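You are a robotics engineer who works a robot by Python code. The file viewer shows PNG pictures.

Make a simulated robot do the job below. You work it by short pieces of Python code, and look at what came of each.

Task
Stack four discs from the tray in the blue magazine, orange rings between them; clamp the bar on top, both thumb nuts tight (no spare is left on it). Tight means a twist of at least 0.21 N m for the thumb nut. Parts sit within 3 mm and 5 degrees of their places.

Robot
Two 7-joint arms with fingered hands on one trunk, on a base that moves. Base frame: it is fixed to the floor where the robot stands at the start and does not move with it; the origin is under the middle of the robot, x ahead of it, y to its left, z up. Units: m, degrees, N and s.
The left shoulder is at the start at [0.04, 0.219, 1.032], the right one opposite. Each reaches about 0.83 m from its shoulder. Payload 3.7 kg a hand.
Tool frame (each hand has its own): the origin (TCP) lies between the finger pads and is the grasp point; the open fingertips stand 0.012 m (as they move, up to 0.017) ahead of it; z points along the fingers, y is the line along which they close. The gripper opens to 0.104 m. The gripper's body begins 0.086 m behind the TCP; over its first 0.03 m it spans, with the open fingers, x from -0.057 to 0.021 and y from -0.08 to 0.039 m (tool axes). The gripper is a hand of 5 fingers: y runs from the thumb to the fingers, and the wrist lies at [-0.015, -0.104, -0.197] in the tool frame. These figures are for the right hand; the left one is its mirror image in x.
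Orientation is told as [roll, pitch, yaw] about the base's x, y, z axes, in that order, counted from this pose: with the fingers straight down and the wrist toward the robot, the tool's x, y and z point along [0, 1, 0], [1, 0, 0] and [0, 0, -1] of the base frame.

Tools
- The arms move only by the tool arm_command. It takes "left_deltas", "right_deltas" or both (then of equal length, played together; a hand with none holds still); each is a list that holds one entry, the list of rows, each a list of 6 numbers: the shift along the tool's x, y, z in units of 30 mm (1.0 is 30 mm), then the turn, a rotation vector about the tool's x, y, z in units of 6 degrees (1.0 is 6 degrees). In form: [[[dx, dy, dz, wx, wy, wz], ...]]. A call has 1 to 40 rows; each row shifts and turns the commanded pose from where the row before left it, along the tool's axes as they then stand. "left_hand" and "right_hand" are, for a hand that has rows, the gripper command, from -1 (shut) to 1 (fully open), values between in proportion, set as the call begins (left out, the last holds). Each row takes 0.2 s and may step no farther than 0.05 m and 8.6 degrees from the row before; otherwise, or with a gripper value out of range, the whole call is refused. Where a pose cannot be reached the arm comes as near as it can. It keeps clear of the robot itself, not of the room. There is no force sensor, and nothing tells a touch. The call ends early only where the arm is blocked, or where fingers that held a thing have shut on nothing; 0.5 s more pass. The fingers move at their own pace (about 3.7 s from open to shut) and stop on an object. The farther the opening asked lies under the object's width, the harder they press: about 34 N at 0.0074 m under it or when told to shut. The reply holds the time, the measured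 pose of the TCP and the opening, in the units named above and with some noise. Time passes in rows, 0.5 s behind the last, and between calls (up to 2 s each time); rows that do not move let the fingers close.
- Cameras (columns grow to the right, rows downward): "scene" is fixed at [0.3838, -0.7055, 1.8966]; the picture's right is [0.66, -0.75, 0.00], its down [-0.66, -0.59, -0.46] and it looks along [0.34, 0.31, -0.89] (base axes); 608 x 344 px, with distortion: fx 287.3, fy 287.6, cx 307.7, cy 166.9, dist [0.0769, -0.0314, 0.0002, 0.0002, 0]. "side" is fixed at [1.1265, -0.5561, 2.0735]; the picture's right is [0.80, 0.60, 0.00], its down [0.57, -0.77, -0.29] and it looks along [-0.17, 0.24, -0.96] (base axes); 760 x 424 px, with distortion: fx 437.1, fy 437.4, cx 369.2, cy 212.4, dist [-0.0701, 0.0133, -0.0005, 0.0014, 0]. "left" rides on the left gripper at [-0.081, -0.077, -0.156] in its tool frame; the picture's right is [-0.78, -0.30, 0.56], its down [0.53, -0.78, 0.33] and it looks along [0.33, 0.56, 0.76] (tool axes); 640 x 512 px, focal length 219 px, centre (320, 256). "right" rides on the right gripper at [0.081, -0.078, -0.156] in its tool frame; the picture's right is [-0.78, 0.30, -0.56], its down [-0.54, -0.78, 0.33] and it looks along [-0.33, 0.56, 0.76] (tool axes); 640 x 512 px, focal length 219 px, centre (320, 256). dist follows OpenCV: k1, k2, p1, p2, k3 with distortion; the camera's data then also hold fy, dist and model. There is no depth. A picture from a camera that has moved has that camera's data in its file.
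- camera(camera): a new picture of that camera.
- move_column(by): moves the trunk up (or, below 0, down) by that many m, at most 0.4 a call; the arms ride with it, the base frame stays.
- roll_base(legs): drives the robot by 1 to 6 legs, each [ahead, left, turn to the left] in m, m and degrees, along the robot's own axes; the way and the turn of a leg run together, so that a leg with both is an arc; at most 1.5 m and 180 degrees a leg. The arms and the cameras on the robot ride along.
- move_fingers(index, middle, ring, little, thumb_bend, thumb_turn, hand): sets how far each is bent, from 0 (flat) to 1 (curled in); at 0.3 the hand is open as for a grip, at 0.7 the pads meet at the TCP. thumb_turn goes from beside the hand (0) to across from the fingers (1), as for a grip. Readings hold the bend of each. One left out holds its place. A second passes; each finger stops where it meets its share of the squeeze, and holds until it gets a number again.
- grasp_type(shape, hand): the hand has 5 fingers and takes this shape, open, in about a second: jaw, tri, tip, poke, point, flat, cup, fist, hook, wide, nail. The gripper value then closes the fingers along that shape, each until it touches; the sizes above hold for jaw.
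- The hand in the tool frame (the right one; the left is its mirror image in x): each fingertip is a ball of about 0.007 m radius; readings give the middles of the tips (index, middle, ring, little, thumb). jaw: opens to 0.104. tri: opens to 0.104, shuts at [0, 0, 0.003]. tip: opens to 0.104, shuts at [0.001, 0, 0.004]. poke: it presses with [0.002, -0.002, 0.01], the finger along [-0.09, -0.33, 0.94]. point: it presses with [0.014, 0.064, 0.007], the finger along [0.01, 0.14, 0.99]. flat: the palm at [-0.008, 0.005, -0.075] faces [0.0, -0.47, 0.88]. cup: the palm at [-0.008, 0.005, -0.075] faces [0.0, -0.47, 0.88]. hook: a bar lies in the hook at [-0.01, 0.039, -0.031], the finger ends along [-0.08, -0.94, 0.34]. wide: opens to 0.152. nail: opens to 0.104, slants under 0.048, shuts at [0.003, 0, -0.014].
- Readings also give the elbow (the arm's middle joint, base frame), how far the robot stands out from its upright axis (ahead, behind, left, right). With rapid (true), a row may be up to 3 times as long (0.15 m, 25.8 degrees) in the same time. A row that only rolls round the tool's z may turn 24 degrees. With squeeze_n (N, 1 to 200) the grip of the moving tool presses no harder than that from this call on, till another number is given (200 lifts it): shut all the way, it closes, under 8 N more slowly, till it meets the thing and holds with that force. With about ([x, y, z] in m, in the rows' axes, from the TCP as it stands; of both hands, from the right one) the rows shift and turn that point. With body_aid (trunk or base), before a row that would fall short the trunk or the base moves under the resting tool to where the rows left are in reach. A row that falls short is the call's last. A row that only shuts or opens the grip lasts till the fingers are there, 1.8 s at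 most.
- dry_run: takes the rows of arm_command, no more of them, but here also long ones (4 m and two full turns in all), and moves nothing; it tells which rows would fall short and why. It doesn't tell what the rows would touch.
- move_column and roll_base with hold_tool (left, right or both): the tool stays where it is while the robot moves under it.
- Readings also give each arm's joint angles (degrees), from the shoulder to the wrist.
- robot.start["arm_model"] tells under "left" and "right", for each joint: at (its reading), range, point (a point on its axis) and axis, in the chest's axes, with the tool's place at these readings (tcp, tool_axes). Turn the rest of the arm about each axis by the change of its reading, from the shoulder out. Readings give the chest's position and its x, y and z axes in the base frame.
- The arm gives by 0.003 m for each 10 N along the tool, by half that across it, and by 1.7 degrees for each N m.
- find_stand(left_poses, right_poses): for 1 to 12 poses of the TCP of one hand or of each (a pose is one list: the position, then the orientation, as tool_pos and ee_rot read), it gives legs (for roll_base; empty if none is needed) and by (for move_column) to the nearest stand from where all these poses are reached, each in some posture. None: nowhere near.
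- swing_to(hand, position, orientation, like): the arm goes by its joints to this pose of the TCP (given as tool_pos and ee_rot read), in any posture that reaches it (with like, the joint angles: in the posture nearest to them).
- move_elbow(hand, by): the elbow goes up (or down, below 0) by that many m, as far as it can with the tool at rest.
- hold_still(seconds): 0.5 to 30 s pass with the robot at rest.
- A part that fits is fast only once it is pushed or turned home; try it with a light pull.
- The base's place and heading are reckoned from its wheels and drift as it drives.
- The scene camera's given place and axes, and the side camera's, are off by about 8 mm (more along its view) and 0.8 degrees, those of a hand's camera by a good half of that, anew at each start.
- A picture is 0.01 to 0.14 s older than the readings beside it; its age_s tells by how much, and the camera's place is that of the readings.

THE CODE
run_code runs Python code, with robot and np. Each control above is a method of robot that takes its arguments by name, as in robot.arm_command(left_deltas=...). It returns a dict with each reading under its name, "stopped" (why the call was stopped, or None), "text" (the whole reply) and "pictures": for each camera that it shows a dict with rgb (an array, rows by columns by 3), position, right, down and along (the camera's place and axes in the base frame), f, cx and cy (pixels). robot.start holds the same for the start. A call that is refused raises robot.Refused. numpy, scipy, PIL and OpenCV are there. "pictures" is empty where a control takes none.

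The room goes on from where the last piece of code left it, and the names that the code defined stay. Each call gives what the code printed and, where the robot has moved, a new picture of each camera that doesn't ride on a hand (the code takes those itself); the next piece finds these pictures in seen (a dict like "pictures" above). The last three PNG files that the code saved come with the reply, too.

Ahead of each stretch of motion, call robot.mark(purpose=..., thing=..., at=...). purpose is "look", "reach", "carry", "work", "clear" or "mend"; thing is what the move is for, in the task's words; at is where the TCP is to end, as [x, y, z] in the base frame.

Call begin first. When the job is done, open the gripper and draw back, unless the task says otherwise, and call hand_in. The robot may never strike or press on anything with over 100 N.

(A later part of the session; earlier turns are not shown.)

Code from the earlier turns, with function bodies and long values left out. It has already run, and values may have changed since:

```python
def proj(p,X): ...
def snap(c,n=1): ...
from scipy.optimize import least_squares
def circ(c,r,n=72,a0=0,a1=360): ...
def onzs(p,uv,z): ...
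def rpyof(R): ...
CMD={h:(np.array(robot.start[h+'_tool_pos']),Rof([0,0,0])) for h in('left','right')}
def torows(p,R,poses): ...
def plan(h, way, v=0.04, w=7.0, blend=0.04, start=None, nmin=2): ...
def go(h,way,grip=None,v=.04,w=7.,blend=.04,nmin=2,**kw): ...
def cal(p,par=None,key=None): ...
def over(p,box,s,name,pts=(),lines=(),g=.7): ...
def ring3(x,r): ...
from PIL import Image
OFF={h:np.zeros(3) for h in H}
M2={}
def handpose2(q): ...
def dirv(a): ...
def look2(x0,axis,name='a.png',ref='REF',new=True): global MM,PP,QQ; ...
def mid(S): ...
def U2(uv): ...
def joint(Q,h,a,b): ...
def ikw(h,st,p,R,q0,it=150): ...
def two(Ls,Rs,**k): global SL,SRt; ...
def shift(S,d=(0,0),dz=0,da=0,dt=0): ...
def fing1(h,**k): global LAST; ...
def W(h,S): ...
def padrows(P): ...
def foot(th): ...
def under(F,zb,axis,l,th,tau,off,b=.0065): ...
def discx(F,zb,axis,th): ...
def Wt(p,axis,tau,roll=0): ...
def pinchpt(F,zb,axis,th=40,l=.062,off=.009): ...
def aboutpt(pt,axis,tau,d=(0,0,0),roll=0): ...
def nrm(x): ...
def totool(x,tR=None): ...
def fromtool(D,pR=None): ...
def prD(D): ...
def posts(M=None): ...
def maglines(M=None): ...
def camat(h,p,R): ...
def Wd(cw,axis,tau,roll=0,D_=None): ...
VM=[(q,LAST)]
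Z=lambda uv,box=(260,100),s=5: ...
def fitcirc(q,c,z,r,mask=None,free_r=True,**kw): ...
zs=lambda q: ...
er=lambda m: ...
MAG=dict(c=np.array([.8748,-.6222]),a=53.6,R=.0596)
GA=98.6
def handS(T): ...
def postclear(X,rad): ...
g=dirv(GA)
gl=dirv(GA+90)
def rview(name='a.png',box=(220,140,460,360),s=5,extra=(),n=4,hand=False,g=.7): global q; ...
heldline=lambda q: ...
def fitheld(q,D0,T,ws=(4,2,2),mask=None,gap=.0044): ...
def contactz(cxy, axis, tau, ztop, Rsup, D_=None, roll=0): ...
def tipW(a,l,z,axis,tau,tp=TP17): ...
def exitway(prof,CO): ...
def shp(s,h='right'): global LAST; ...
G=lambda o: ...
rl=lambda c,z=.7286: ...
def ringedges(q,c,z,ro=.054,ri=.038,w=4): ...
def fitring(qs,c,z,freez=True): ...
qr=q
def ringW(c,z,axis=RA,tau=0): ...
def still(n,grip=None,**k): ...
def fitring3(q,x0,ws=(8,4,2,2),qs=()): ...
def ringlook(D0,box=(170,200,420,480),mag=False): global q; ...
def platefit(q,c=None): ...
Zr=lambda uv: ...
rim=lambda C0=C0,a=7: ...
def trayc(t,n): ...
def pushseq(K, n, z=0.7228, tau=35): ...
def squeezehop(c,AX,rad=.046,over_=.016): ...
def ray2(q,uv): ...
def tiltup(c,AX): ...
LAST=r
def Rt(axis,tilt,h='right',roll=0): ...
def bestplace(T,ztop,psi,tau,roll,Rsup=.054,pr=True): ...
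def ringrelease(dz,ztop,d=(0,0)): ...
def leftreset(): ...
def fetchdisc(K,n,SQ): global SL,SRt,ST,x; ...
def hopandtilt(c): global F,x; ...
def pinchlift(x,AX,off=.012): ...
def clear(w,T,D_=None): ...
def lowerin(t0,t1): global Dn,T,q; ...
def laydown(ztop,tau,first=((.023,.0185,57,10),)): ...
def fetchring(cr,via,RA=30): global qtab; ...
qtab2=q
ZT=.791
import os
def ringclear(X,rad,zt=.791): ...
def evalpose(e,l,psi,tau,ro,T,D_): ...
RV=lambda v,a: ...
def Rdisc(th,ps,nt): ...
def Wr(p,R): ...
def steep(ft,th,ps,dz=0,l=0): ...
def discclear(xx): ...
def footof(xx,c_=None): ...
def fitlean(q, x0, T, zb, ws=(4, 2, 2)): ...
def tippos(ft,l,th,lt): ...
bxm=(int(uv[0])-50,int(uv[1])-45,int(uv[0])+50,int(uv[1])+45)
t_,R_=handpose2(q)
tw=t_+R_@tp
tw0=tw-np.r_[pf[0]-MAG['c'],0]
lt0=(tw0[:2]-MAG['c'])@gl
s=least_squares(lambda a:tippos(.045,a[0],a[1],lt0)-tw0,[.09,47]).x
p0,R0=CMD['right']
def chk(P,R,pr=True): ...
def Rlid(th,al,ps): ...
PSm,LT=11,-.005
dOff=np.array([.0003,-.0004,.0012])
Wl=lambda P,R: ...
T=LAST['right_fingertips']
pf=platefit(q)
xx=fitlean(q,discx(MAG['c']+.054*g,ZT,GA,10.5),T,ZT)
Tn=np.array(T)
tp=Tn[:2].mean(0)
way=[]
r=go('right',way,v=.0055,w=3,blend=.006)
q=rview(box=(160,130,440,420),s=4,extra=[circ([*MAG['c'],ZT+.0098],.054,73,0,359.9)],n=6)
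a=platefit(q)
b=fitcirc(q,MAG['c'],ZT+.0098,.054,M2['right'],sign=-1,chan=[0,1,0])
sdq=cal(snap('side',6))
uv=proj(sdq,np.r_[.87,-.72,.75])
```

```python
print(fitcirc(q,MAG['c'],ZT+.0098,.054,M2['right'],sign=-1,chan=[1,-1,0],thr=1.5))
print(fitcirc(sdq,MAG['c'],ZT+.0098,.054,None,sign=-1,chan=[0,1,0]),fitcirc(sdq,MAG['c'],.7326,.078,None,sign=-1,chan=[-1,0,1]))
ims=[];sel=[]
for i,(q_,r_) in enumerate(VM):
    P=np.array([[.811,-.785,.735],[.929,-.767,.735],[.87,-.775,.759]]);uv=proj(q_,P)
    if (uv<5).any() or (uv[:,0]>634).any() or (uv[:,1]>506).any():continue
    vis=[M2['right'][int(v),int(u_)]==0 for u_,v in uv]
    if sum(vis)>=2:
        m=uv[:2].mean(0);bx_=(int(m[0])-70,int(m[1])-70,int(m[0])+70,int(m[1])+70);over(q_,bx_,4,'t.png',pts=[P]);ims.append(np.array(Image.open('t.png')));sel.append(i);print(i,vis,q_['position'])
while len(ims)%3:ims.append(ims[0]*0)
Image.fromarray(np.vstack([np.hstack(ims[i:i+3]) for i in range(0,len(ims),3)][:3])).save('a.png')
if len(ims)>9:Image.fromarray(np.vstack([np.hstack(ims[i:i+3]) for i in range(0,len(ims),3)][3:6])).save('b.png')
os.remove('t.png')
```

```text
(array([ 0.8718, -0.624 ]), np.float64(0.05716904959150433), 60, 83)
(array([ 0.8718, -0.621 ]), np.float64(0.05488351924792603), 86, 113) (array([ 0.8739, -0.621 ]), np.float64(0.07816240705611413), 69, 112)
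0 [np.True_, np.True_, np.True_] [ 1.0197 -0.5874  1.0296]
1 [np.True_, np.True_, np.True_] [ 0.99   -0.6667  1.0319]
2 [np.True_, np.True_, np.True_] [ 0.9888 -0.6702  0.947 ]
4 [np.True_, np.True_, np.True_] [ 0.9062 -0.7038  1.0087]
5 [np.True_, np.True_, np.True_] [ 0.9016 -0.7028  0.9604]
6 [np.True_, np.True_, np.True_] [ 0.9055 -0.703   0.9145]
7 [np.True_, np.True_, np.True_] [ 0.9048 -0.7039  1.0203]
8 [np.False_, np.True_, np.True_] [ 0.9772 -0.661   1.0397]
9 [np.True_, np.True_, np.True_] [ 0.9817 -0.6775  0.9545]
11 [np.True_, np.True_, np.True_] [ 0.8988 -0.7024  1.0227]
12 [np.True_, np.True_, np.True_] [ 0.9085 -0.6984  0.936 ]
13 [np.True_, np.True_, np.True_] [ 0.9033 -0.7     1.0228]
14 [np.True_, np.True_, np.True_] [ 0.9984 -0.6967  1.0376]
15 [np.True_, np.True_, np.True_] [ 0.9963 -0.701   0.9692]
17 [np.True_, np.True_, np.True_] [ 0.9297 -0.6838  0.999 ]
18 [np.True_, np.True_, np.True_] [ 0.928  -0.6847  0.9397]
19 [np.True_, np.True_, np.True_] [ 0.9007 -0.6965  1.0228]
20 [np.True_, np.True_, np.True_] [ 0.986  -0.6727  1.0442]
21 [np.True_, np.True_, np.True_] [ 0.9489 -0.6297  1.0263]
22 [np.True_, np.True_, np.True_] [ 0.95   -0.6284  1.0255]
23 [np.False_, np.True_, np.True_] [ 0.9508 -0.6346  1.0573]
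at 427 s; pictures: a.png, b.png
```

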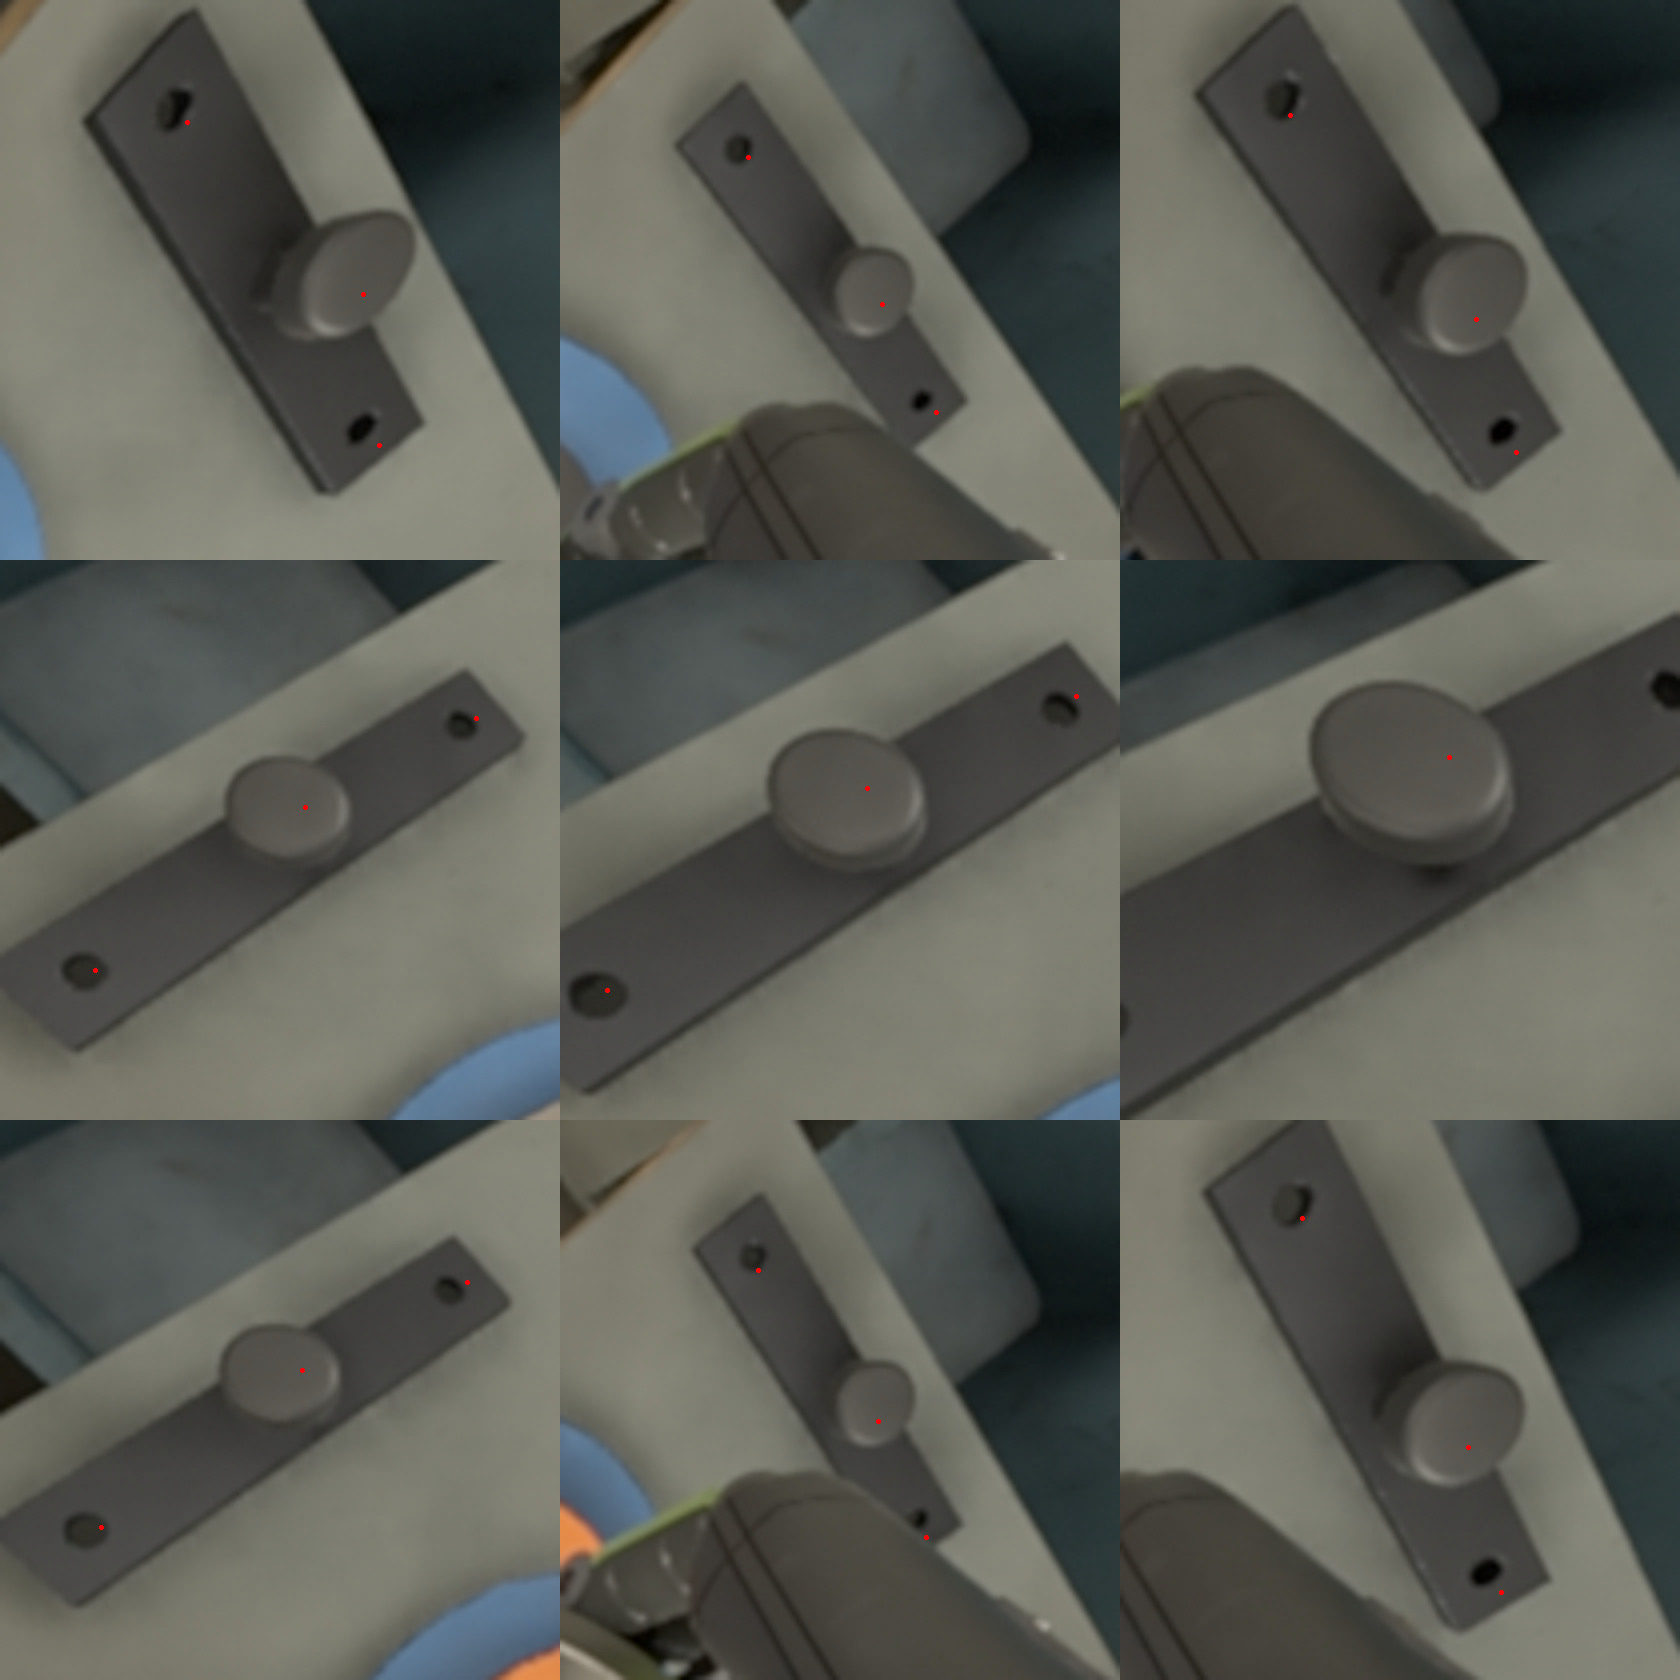

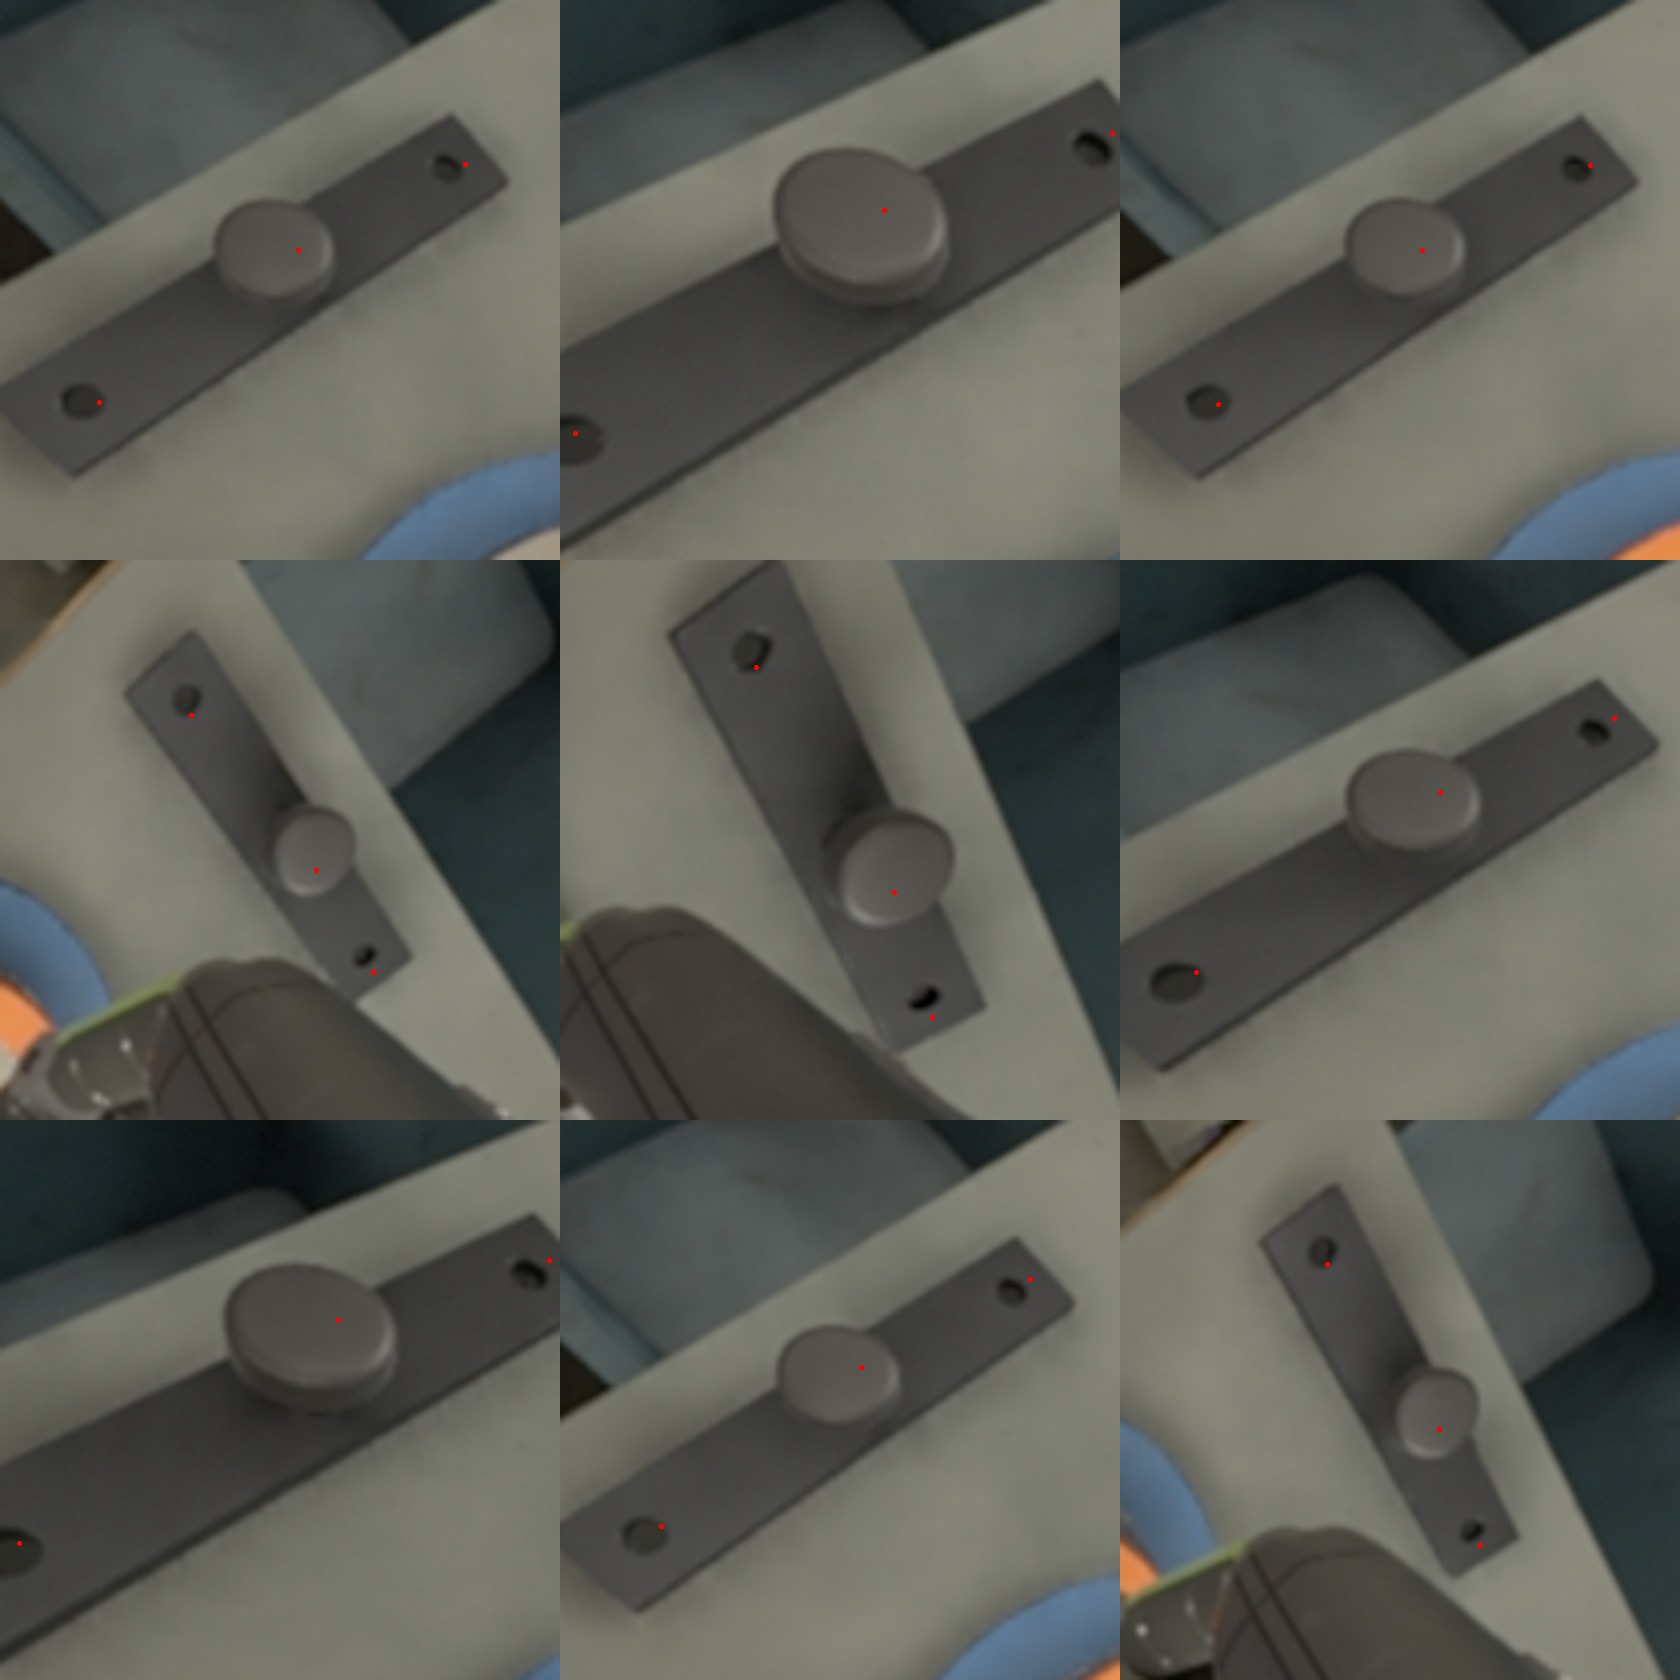

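```python
obs={0:dict(hA=(174,108),hB=(362,428),k=(358,273),c1=(196,6),c3=(426,422)),1:dict(hA=(739,149),hB=(921,400),k=(874,292),c1=(745,80),c3=(968,402)),2:dict(hA=(1283,99),hB=(1503,430),k=(1473,293),c1=(1296,4),c3=(1563,430)),
4:dict(hA=(85,971),hB=(462,725),k=(287,806),c3=(466,667)),5:dict(hA=(598,995),hB=(1061,709),k=(845,794),c3=(1067,640)),6:dict(k=(1410,760),hB=(1669,690)),7:dict(hA=(85,1530),hB=(449,1290),k=(279,1372),c3=(454,1235)),8:dict(hA=(753,1256),k=(876,1403),c1=(762,1191),c3=(963,1524)),9:dict(hA=(1292,1204),hB=(1486,1572),k=(1464,1424),c3=(1552,1580)),
11:dict(hA=(82,401),hB=(447,168),k=(273,247),c3=(452,112)),12:dict(hB=(1092,148),k=(859,217),c3=(1100,77)),13:dict(hA=(1207,402),hB=(1577,169),k=(1404,246),c3=(1581,114)),14:dict(hA=(187,700),hB=(365,956),k=(317,851),c1=(193,628),c3=(414,957)),15:dict(hA=(752,653),hB=(924,998),k=(897,868),c3=(987,1005)),17:dict(hA=(1177,982),hB=(1594,731),k=(1412,800),c3=(1599,677)),18:dict(hB=(528,1274),k=(308,1325),c3=(534,1211)),19:dict(hA=(645,1535),hB=(1012,1291),k=(837,1373),c3=(1017,1235)),20:dict(hA=(1322,1252),hB=(1473,1531),k=(1439,1414),c1=(1336,1182),c3=(1521,1538))}
P=np.array([[.811,-.785,.735],[.929,-.767,.735]]);BAR={}
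for nm in('hA','hB','k','c1','c3'):
    O=[]
    for i,o in obs.items():
        if nm in o:
            m=proj(VM[i][0],P).mean(0);O.append((VM[i][0],(np.array(o[nm])%560)/4-.5+[int(m[0])-70,int(m[1])-70]))
    s=least_squares(lambda X:np.concatenate([proj(q_,X)-uv for q_,uv in O]),[.87,-.775,.73],x_scale=.001,loss='soft_l1');BAR[nm]=s.x;print(nm,s.x,s.fun.std())
d=BAR['hA']-BAR['hB'];print(np.linalg.norm(d),np.degrees(np.arctan2(d[1],d[0])),(BAR['hA']+BAR['hB'])/2)
for i in(4,5,12,17):
    print(i,fitcirc(VM[i][0],BAR['hA'][:2],BAR['hA'][2],.005,sign=1,thr=2)[:2] if i!=12 else '',fitcirc(VM[i][0],BAR['hB'][:2],BAR['hB'][2],.005,sign=1,thr=2)[:2])
ims=[]
for q_ in(qr,qtab,qtab2):
    for n_ in([.434,-.605,.73],[.459,-.718,.73]):
        uv=proj(q_,np.array(n_));print(q_['position'],uv);bx_=(int(uv[0])-30,int(uv[1])-30,int(uv[0])+30,int(uv[1])+30);over(q_,bx_,8,'t.png');ims.append(np.array(Image.open('t.png')))
Image.fromarray(np.vstack([np.hstack(ims[i::2]) for i in(0,1)])).save('a.png')
ims=[]
for i,b in[(2,53.6),(3,53.6),(5,53.6),(6,53.6),(9,53.6),(10,53.6),(12,53.6),(18,53.6)]:
    q_=VM[i][0];uv=proj(q_,np.r_[MAG['c']+MAG['R']*dirv(b),.815]);bx_=(int(uv[0])-35,int(uv[1])-35,int(uv[0])+35,int(uv[1])+35);over(q_,bx_,6,'t.png',g=1,pts=[np.array([np.r_[MAG['c']+MAG['R']*dirv(b),z] for z in(.80,.81,.82,.828)])]);ims.append(np.array(Image.open('t.png')))
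Image.fromarray(np.vstack([np.hstack(ims[:4]),np.hstack(ims[4:])])).save('b.png');os.remove('t.png')
```

```text
hA [ 0.9322 -0.7691  0.7289] 0.7624496863244625
hB [ 0.8149 -0.7866  0.7286] 0.6585498392108967
k [ 0.8739 -0.778   0.755 ] 0.7850371061559684
c1 [ 0.9492 -0.7791  0.7308] 0.6284461288966773
c3 [ 0.8027 -0.8022  0.728 ] 0.6197713511803818
0.11859017056525128 8.483391984175409 [ 0.8735 -0.7778  0.7287]
4 (array([ 0.9314, -0.7694]), np.float64(0.004605577383936326)) (array([ 0.8141, -0.7867]), np.float64(0.004436024301267547))
5 (array([ 0.9316, -0.7686]), np.float64(0.00472203250568665)) (array([ 0.8143, -0.7858]), np.float64(0.004573825771614263))
12  (array([ 0.8146, -0.7858]), np.float64(0.004403943842146589))
17 (array([ 0.9329, -0.7686]), np.float64(0.004710526082904288)) (array([ 0.816 , -0.7859]), np.float64(0.0042333273553251585))
[ 0.7281 -0.6384  0.917 ] [388.4061 235.7621]
[ 0.7281 -0.6384  0.917 ] [339.7534 174.9214]
[ 0.5823 -0.6829  0.8732] [365.7834 268.3437]
[ 0.5823 -0.6829  0.8732] [266.9707 190.9492]
[ 0.5676 -0.6869  0.9284] [340.8366 274.7781]
[ 0.5676 -0.6869  0.9284] [254.2404 211.0359]
at 427 s; pictures: a.png, b.png
```

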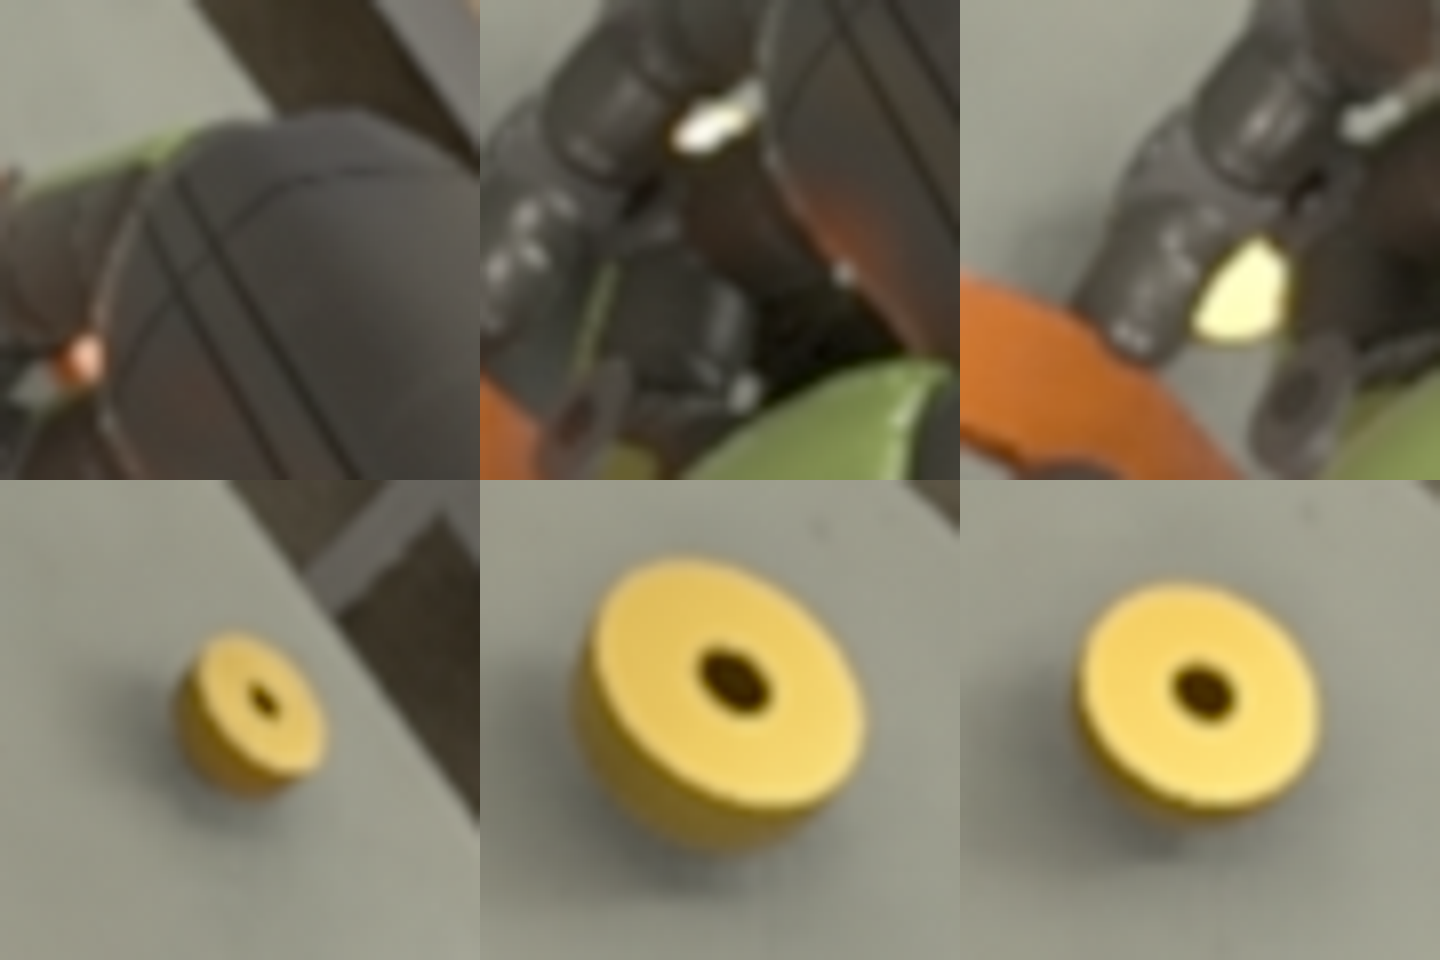

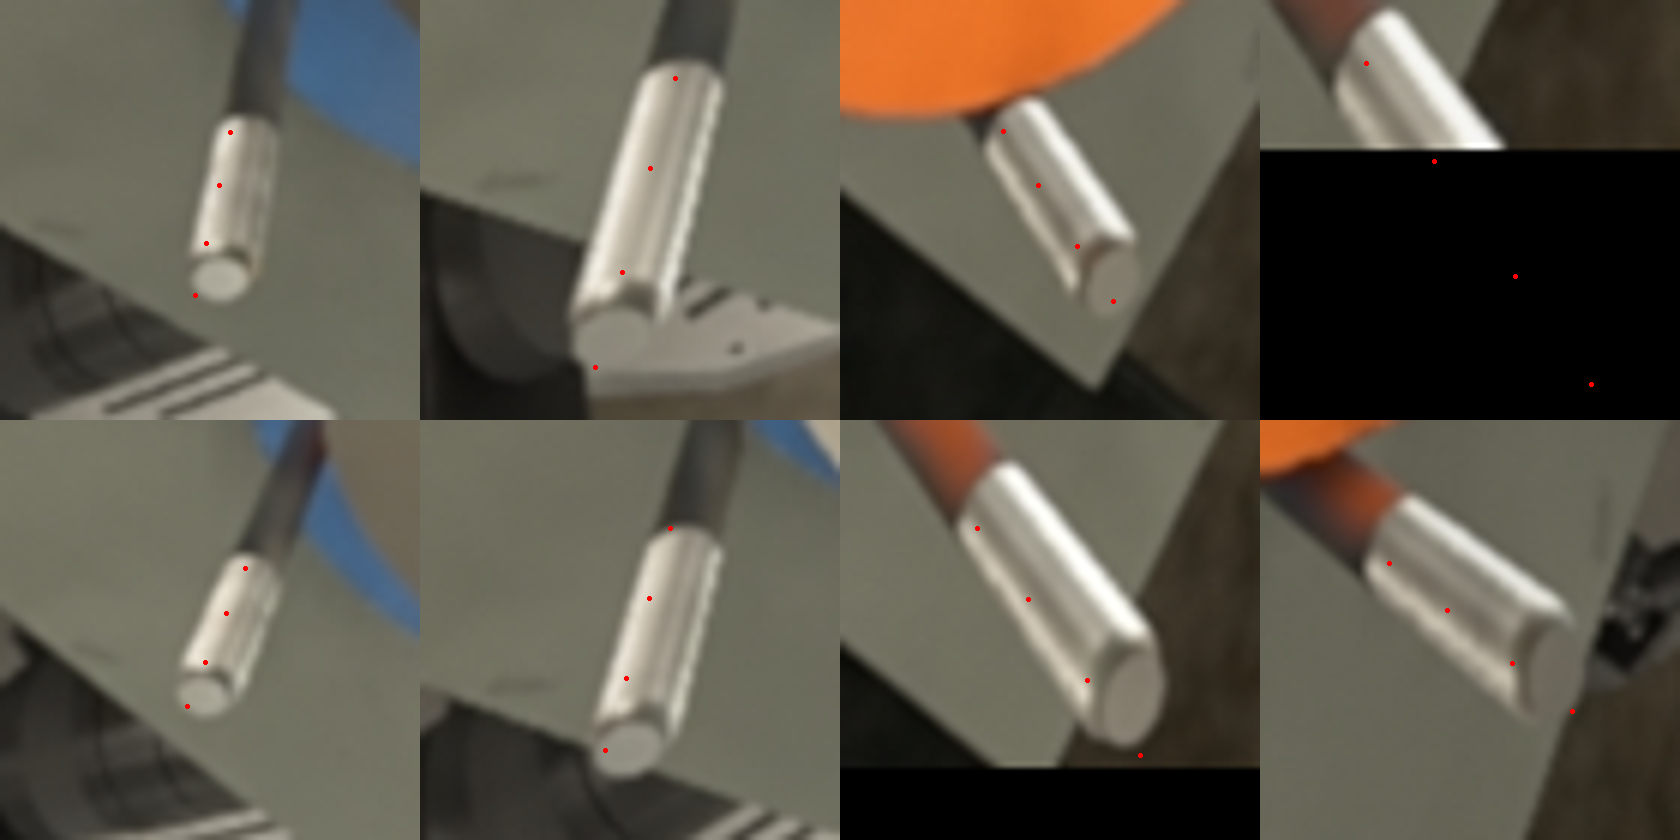

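```python
sc=cal(snap('scene',4))
Ls_=[np.array([[.94,-.89,z] for z in(.72,.91)]),np.array([[.80,-.89,.91],[1.0,-.89,.91]])]
over(sc,(340,110,560,330),4,'a.png',lines=Ls_)
ims=[]
for i in(4,14,21,len(VM)-1):
    over(VM[i][0],(0,0,640,400),1,'t.png',lines=Ls_);ims.append(np.array(Image.open('t.png')))
im=Image.fromarray(np.vstack([np.hstack(ims[:2]),np.hstack(ims[2:])]));im.resize((im.width*3//2,im.height*3//2),Image.BICUBIC).save('b.png');os.remove('t.png')
over(sdq,(120,280,400,424),4,'c.png',lines=Ls_)
```

```text
at 427 s; pictures: a.png, b.png, c.png
```

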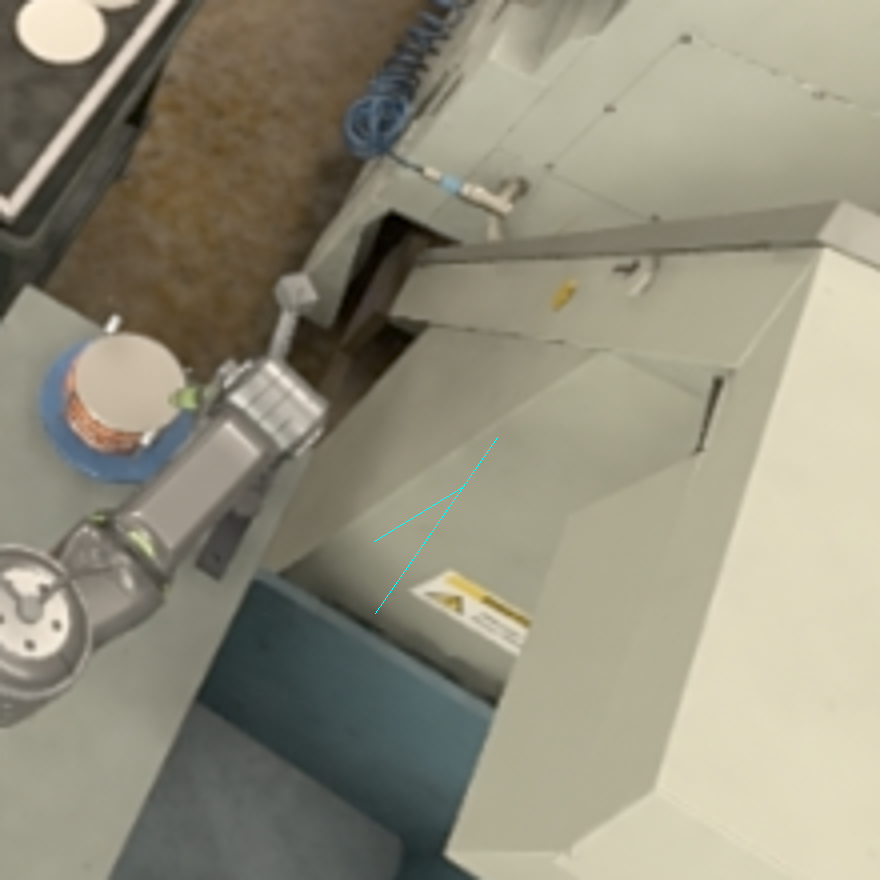

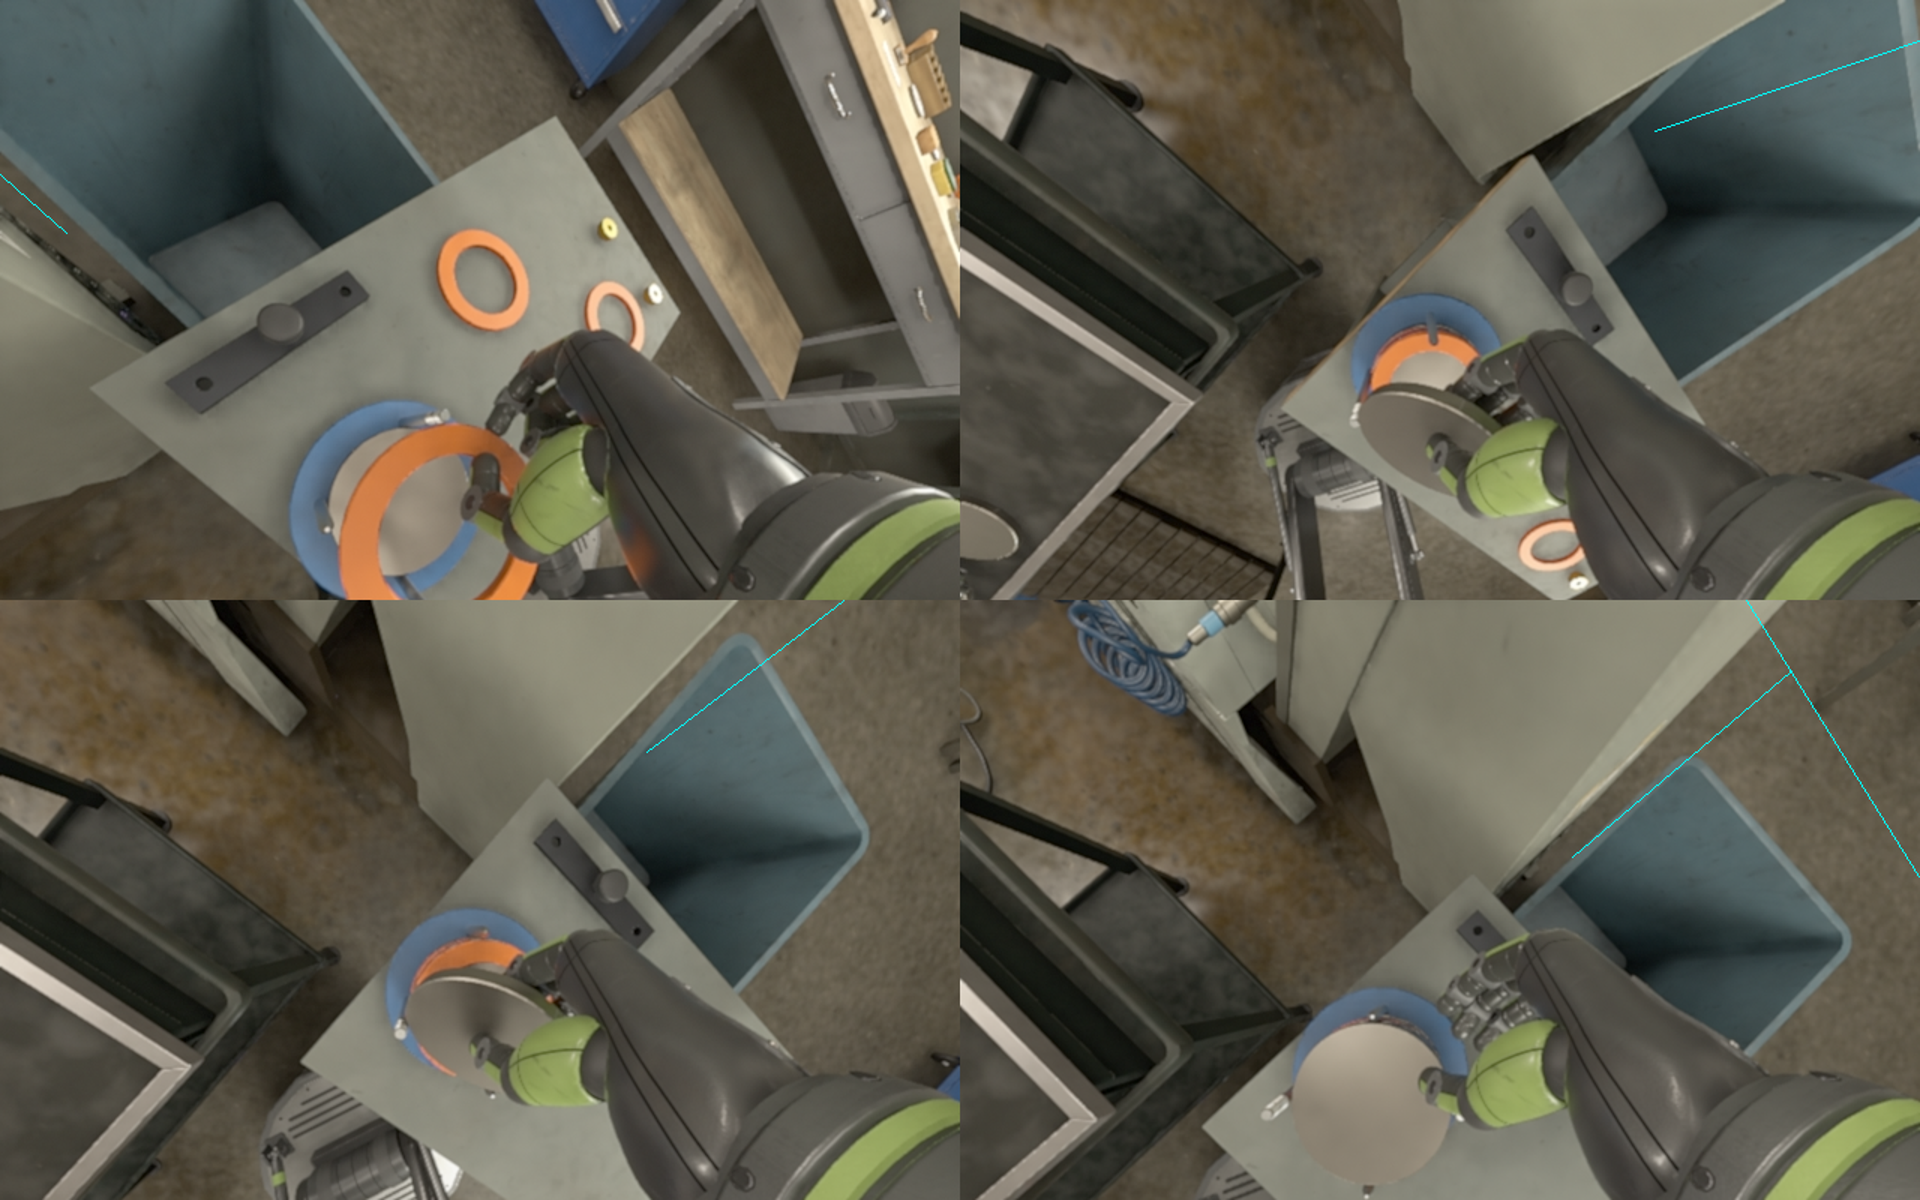

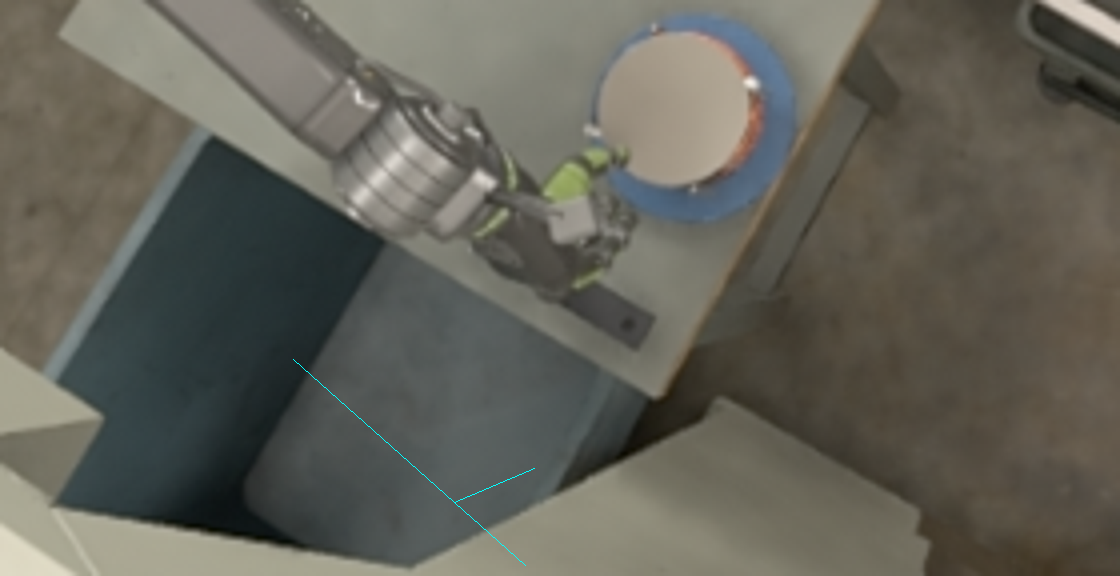

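```python
def rayplane(q_,a,b):
    A=onzs(q_,np.array([a,b],float),0.);n_=np.cross(A[0]-q_['position'],A[1]-q_['position']);n_/=np.linalg.norm(n_);return n_,n_@q_['position']
pl=[rayplane(sc,(340+275/4,110+572/4),(340+600/4,110+350/4)),rayplane(sdq,(120+715/4,280+405/4),(120+415/4,280+568/4)),rayplane(VM[21][0],(560/1.5,(782-600)/1.5),(733/1.5,0))]
for z in(.3,.72,.9,1.1):print(z,np.linalg.lstsq(np.array([p_[0][:2] for p_ in pl]),np.array([p_[1]-p_[0][2]*z for p_ in pl]),rcond=None)[:2])
K0=np.array([.8737,-.7779])
for ax in(-10,0,10,25,55):
    way=[Wt([.875,-.76,.86],ax+30,10),Wt([*K0,.80],ax,0),Wt([*K0,.754],ax,0),Wt([*K0,.80],ax,0),Wt([.875,-.72,.875],ax+25,0),Wt([*MAG['c'],.87],ax+45,0),Wt([*MAG['c'],.834],ax+45,0)]
    ps=plan('right',way,v=.05,w=8,blend=.005);print(ax,len(ps),robot.dry_run(right_deltas=[torows(*CMD['right'],ps)])['text'][:330])
```

```text
0.3 (array([ 0.973, -0.873]), array([0.]))
0.72 (array([ 0.9751, -0.8733]), array([0.]))
0.9 (array([ 0.976 , -0.8735]), array([0.]))
1.1 (array([ 0.977 , -0.8736]), array([0.]))
-10 28 every row is in reach
right fingertips at the last pose, as now bent (base frame): [[0.851, -0.643, 0.827], [0.851, -0.625, 0.829], [0.843, -0.611, 0.833], [0.835, -0.598, 0.846], [0.887, -0.61, 0.83]]
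0 27 every row is in reach
right fingertips at the last pose, as now bent (base frame): [[0.855, -0.647, 0.827], [0.852, -0.629, 0.829], [0.842, -0.616, 0.833], [0.832, -0.605, 0.846], [0.885, -0.608, 0.83]]
10 26 every row is in reach
right fingertips at the last pose, as now bent (base frame): [[0.86, -0.649, 0.827], [0.853, -0.632, 0.829], [0.841, -0.622, 0.833], [0.829, -0.612, 0.846], [0.882, -0.607, 0.83]]
25 24 every row is in reach
right fingertips at the last pose, as now bent (base frame): [[0.867, -0.652, 0.827], [0.857, -0.638, 0.829], [0.842, -0.63, 0.833], [0.829, -0.624, 0.846], [0.878, -0.605, 0.83]]
55 21 every row is in reach
right fingertips at the last pose, as now bent (base frame): [[0.883, -0.652, 0.827], [0.867, -0.644, 0.829], [0.851, -0.645, 0.833], [0.836, -0.647, 0.846], [0.869, -0.605, 0.83]]
at 427 s; pictures: scene, side
```

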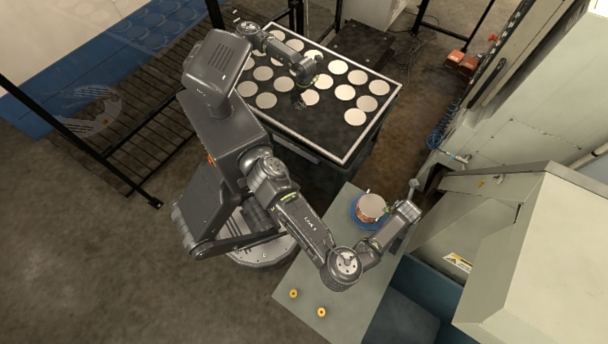

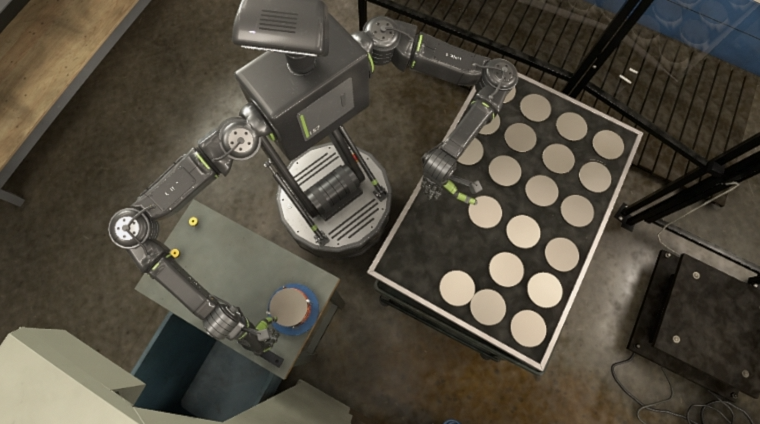

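```python
AXB=56;GP=np.array([-.0025,0,.004])
def Wg(P,ax,tau=0,gp=None,roll=0):return Wt(np.array(P)-Rt(ax,tau,'right',roll)@(GP if gp is None else gp),ax,tau,roll)
way=[Wg([.880,-.735,.845],100,20),Wg([*K0,.815],62,2),Wg([*K0,.775],AXB)]
robot.mark(purpose='reach',thing='bar',at=list(Wg([*K0,.7495],AXB)[:3]))
r=go('right',way,grip=G(.05),v=.022,w=7,blend=.03);print(r['right_fingertips'],r['right_shape'])
def barlines(c,a,R=None):
    R=RV([0,0,1],a) if R is None else R;c=np.array(c);t=np.linspace(0,2*np.pi,41);ci=np.c_[np.cos(t),np.sin(t),0*t]
    return [c+X@R.T for X in(np.array([[-1,-1,0],[1,-1,0],[1,1,0],[-1,1,0],[-1,-1,0]])*[.0735,.0137,0],ci*.0046+[.0594,0,0],ci*.0046-[.0594,0,0],ci*.0145+[0,0,.0262])]
q=rview(box=(150,170,430,450),s=4,extra=barlines([*K0,.7287],8.5),n=5);VM.append((q,LAST));print(handpose2(q)[0]-(CMD['right'][0]-OFF['right']))
```

```text
t 430.8 stop None pos [0.8753, -0.7784, 0.7778] rot [-0.1, 0.3, -123.8] err mm [-1.   1.2 -1.2] w 0.048 q [56.5, 66.0, -74.5, 83.4, -130.4, 96.5, -50.4] chest z 1.1414
[[0.0063, 0.0318, 0.0033], [-0.0112, 0.0325, 0.0041], [-0.0269, 0.032, -0.0002], [-0.0433, 0.0348, -0.0113], [0.0002, -0.0333, 0.003]] jaw
[-0.0003  0.0004 -0.002 ]
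at 431 s; pictures: scene, side, a.png
```

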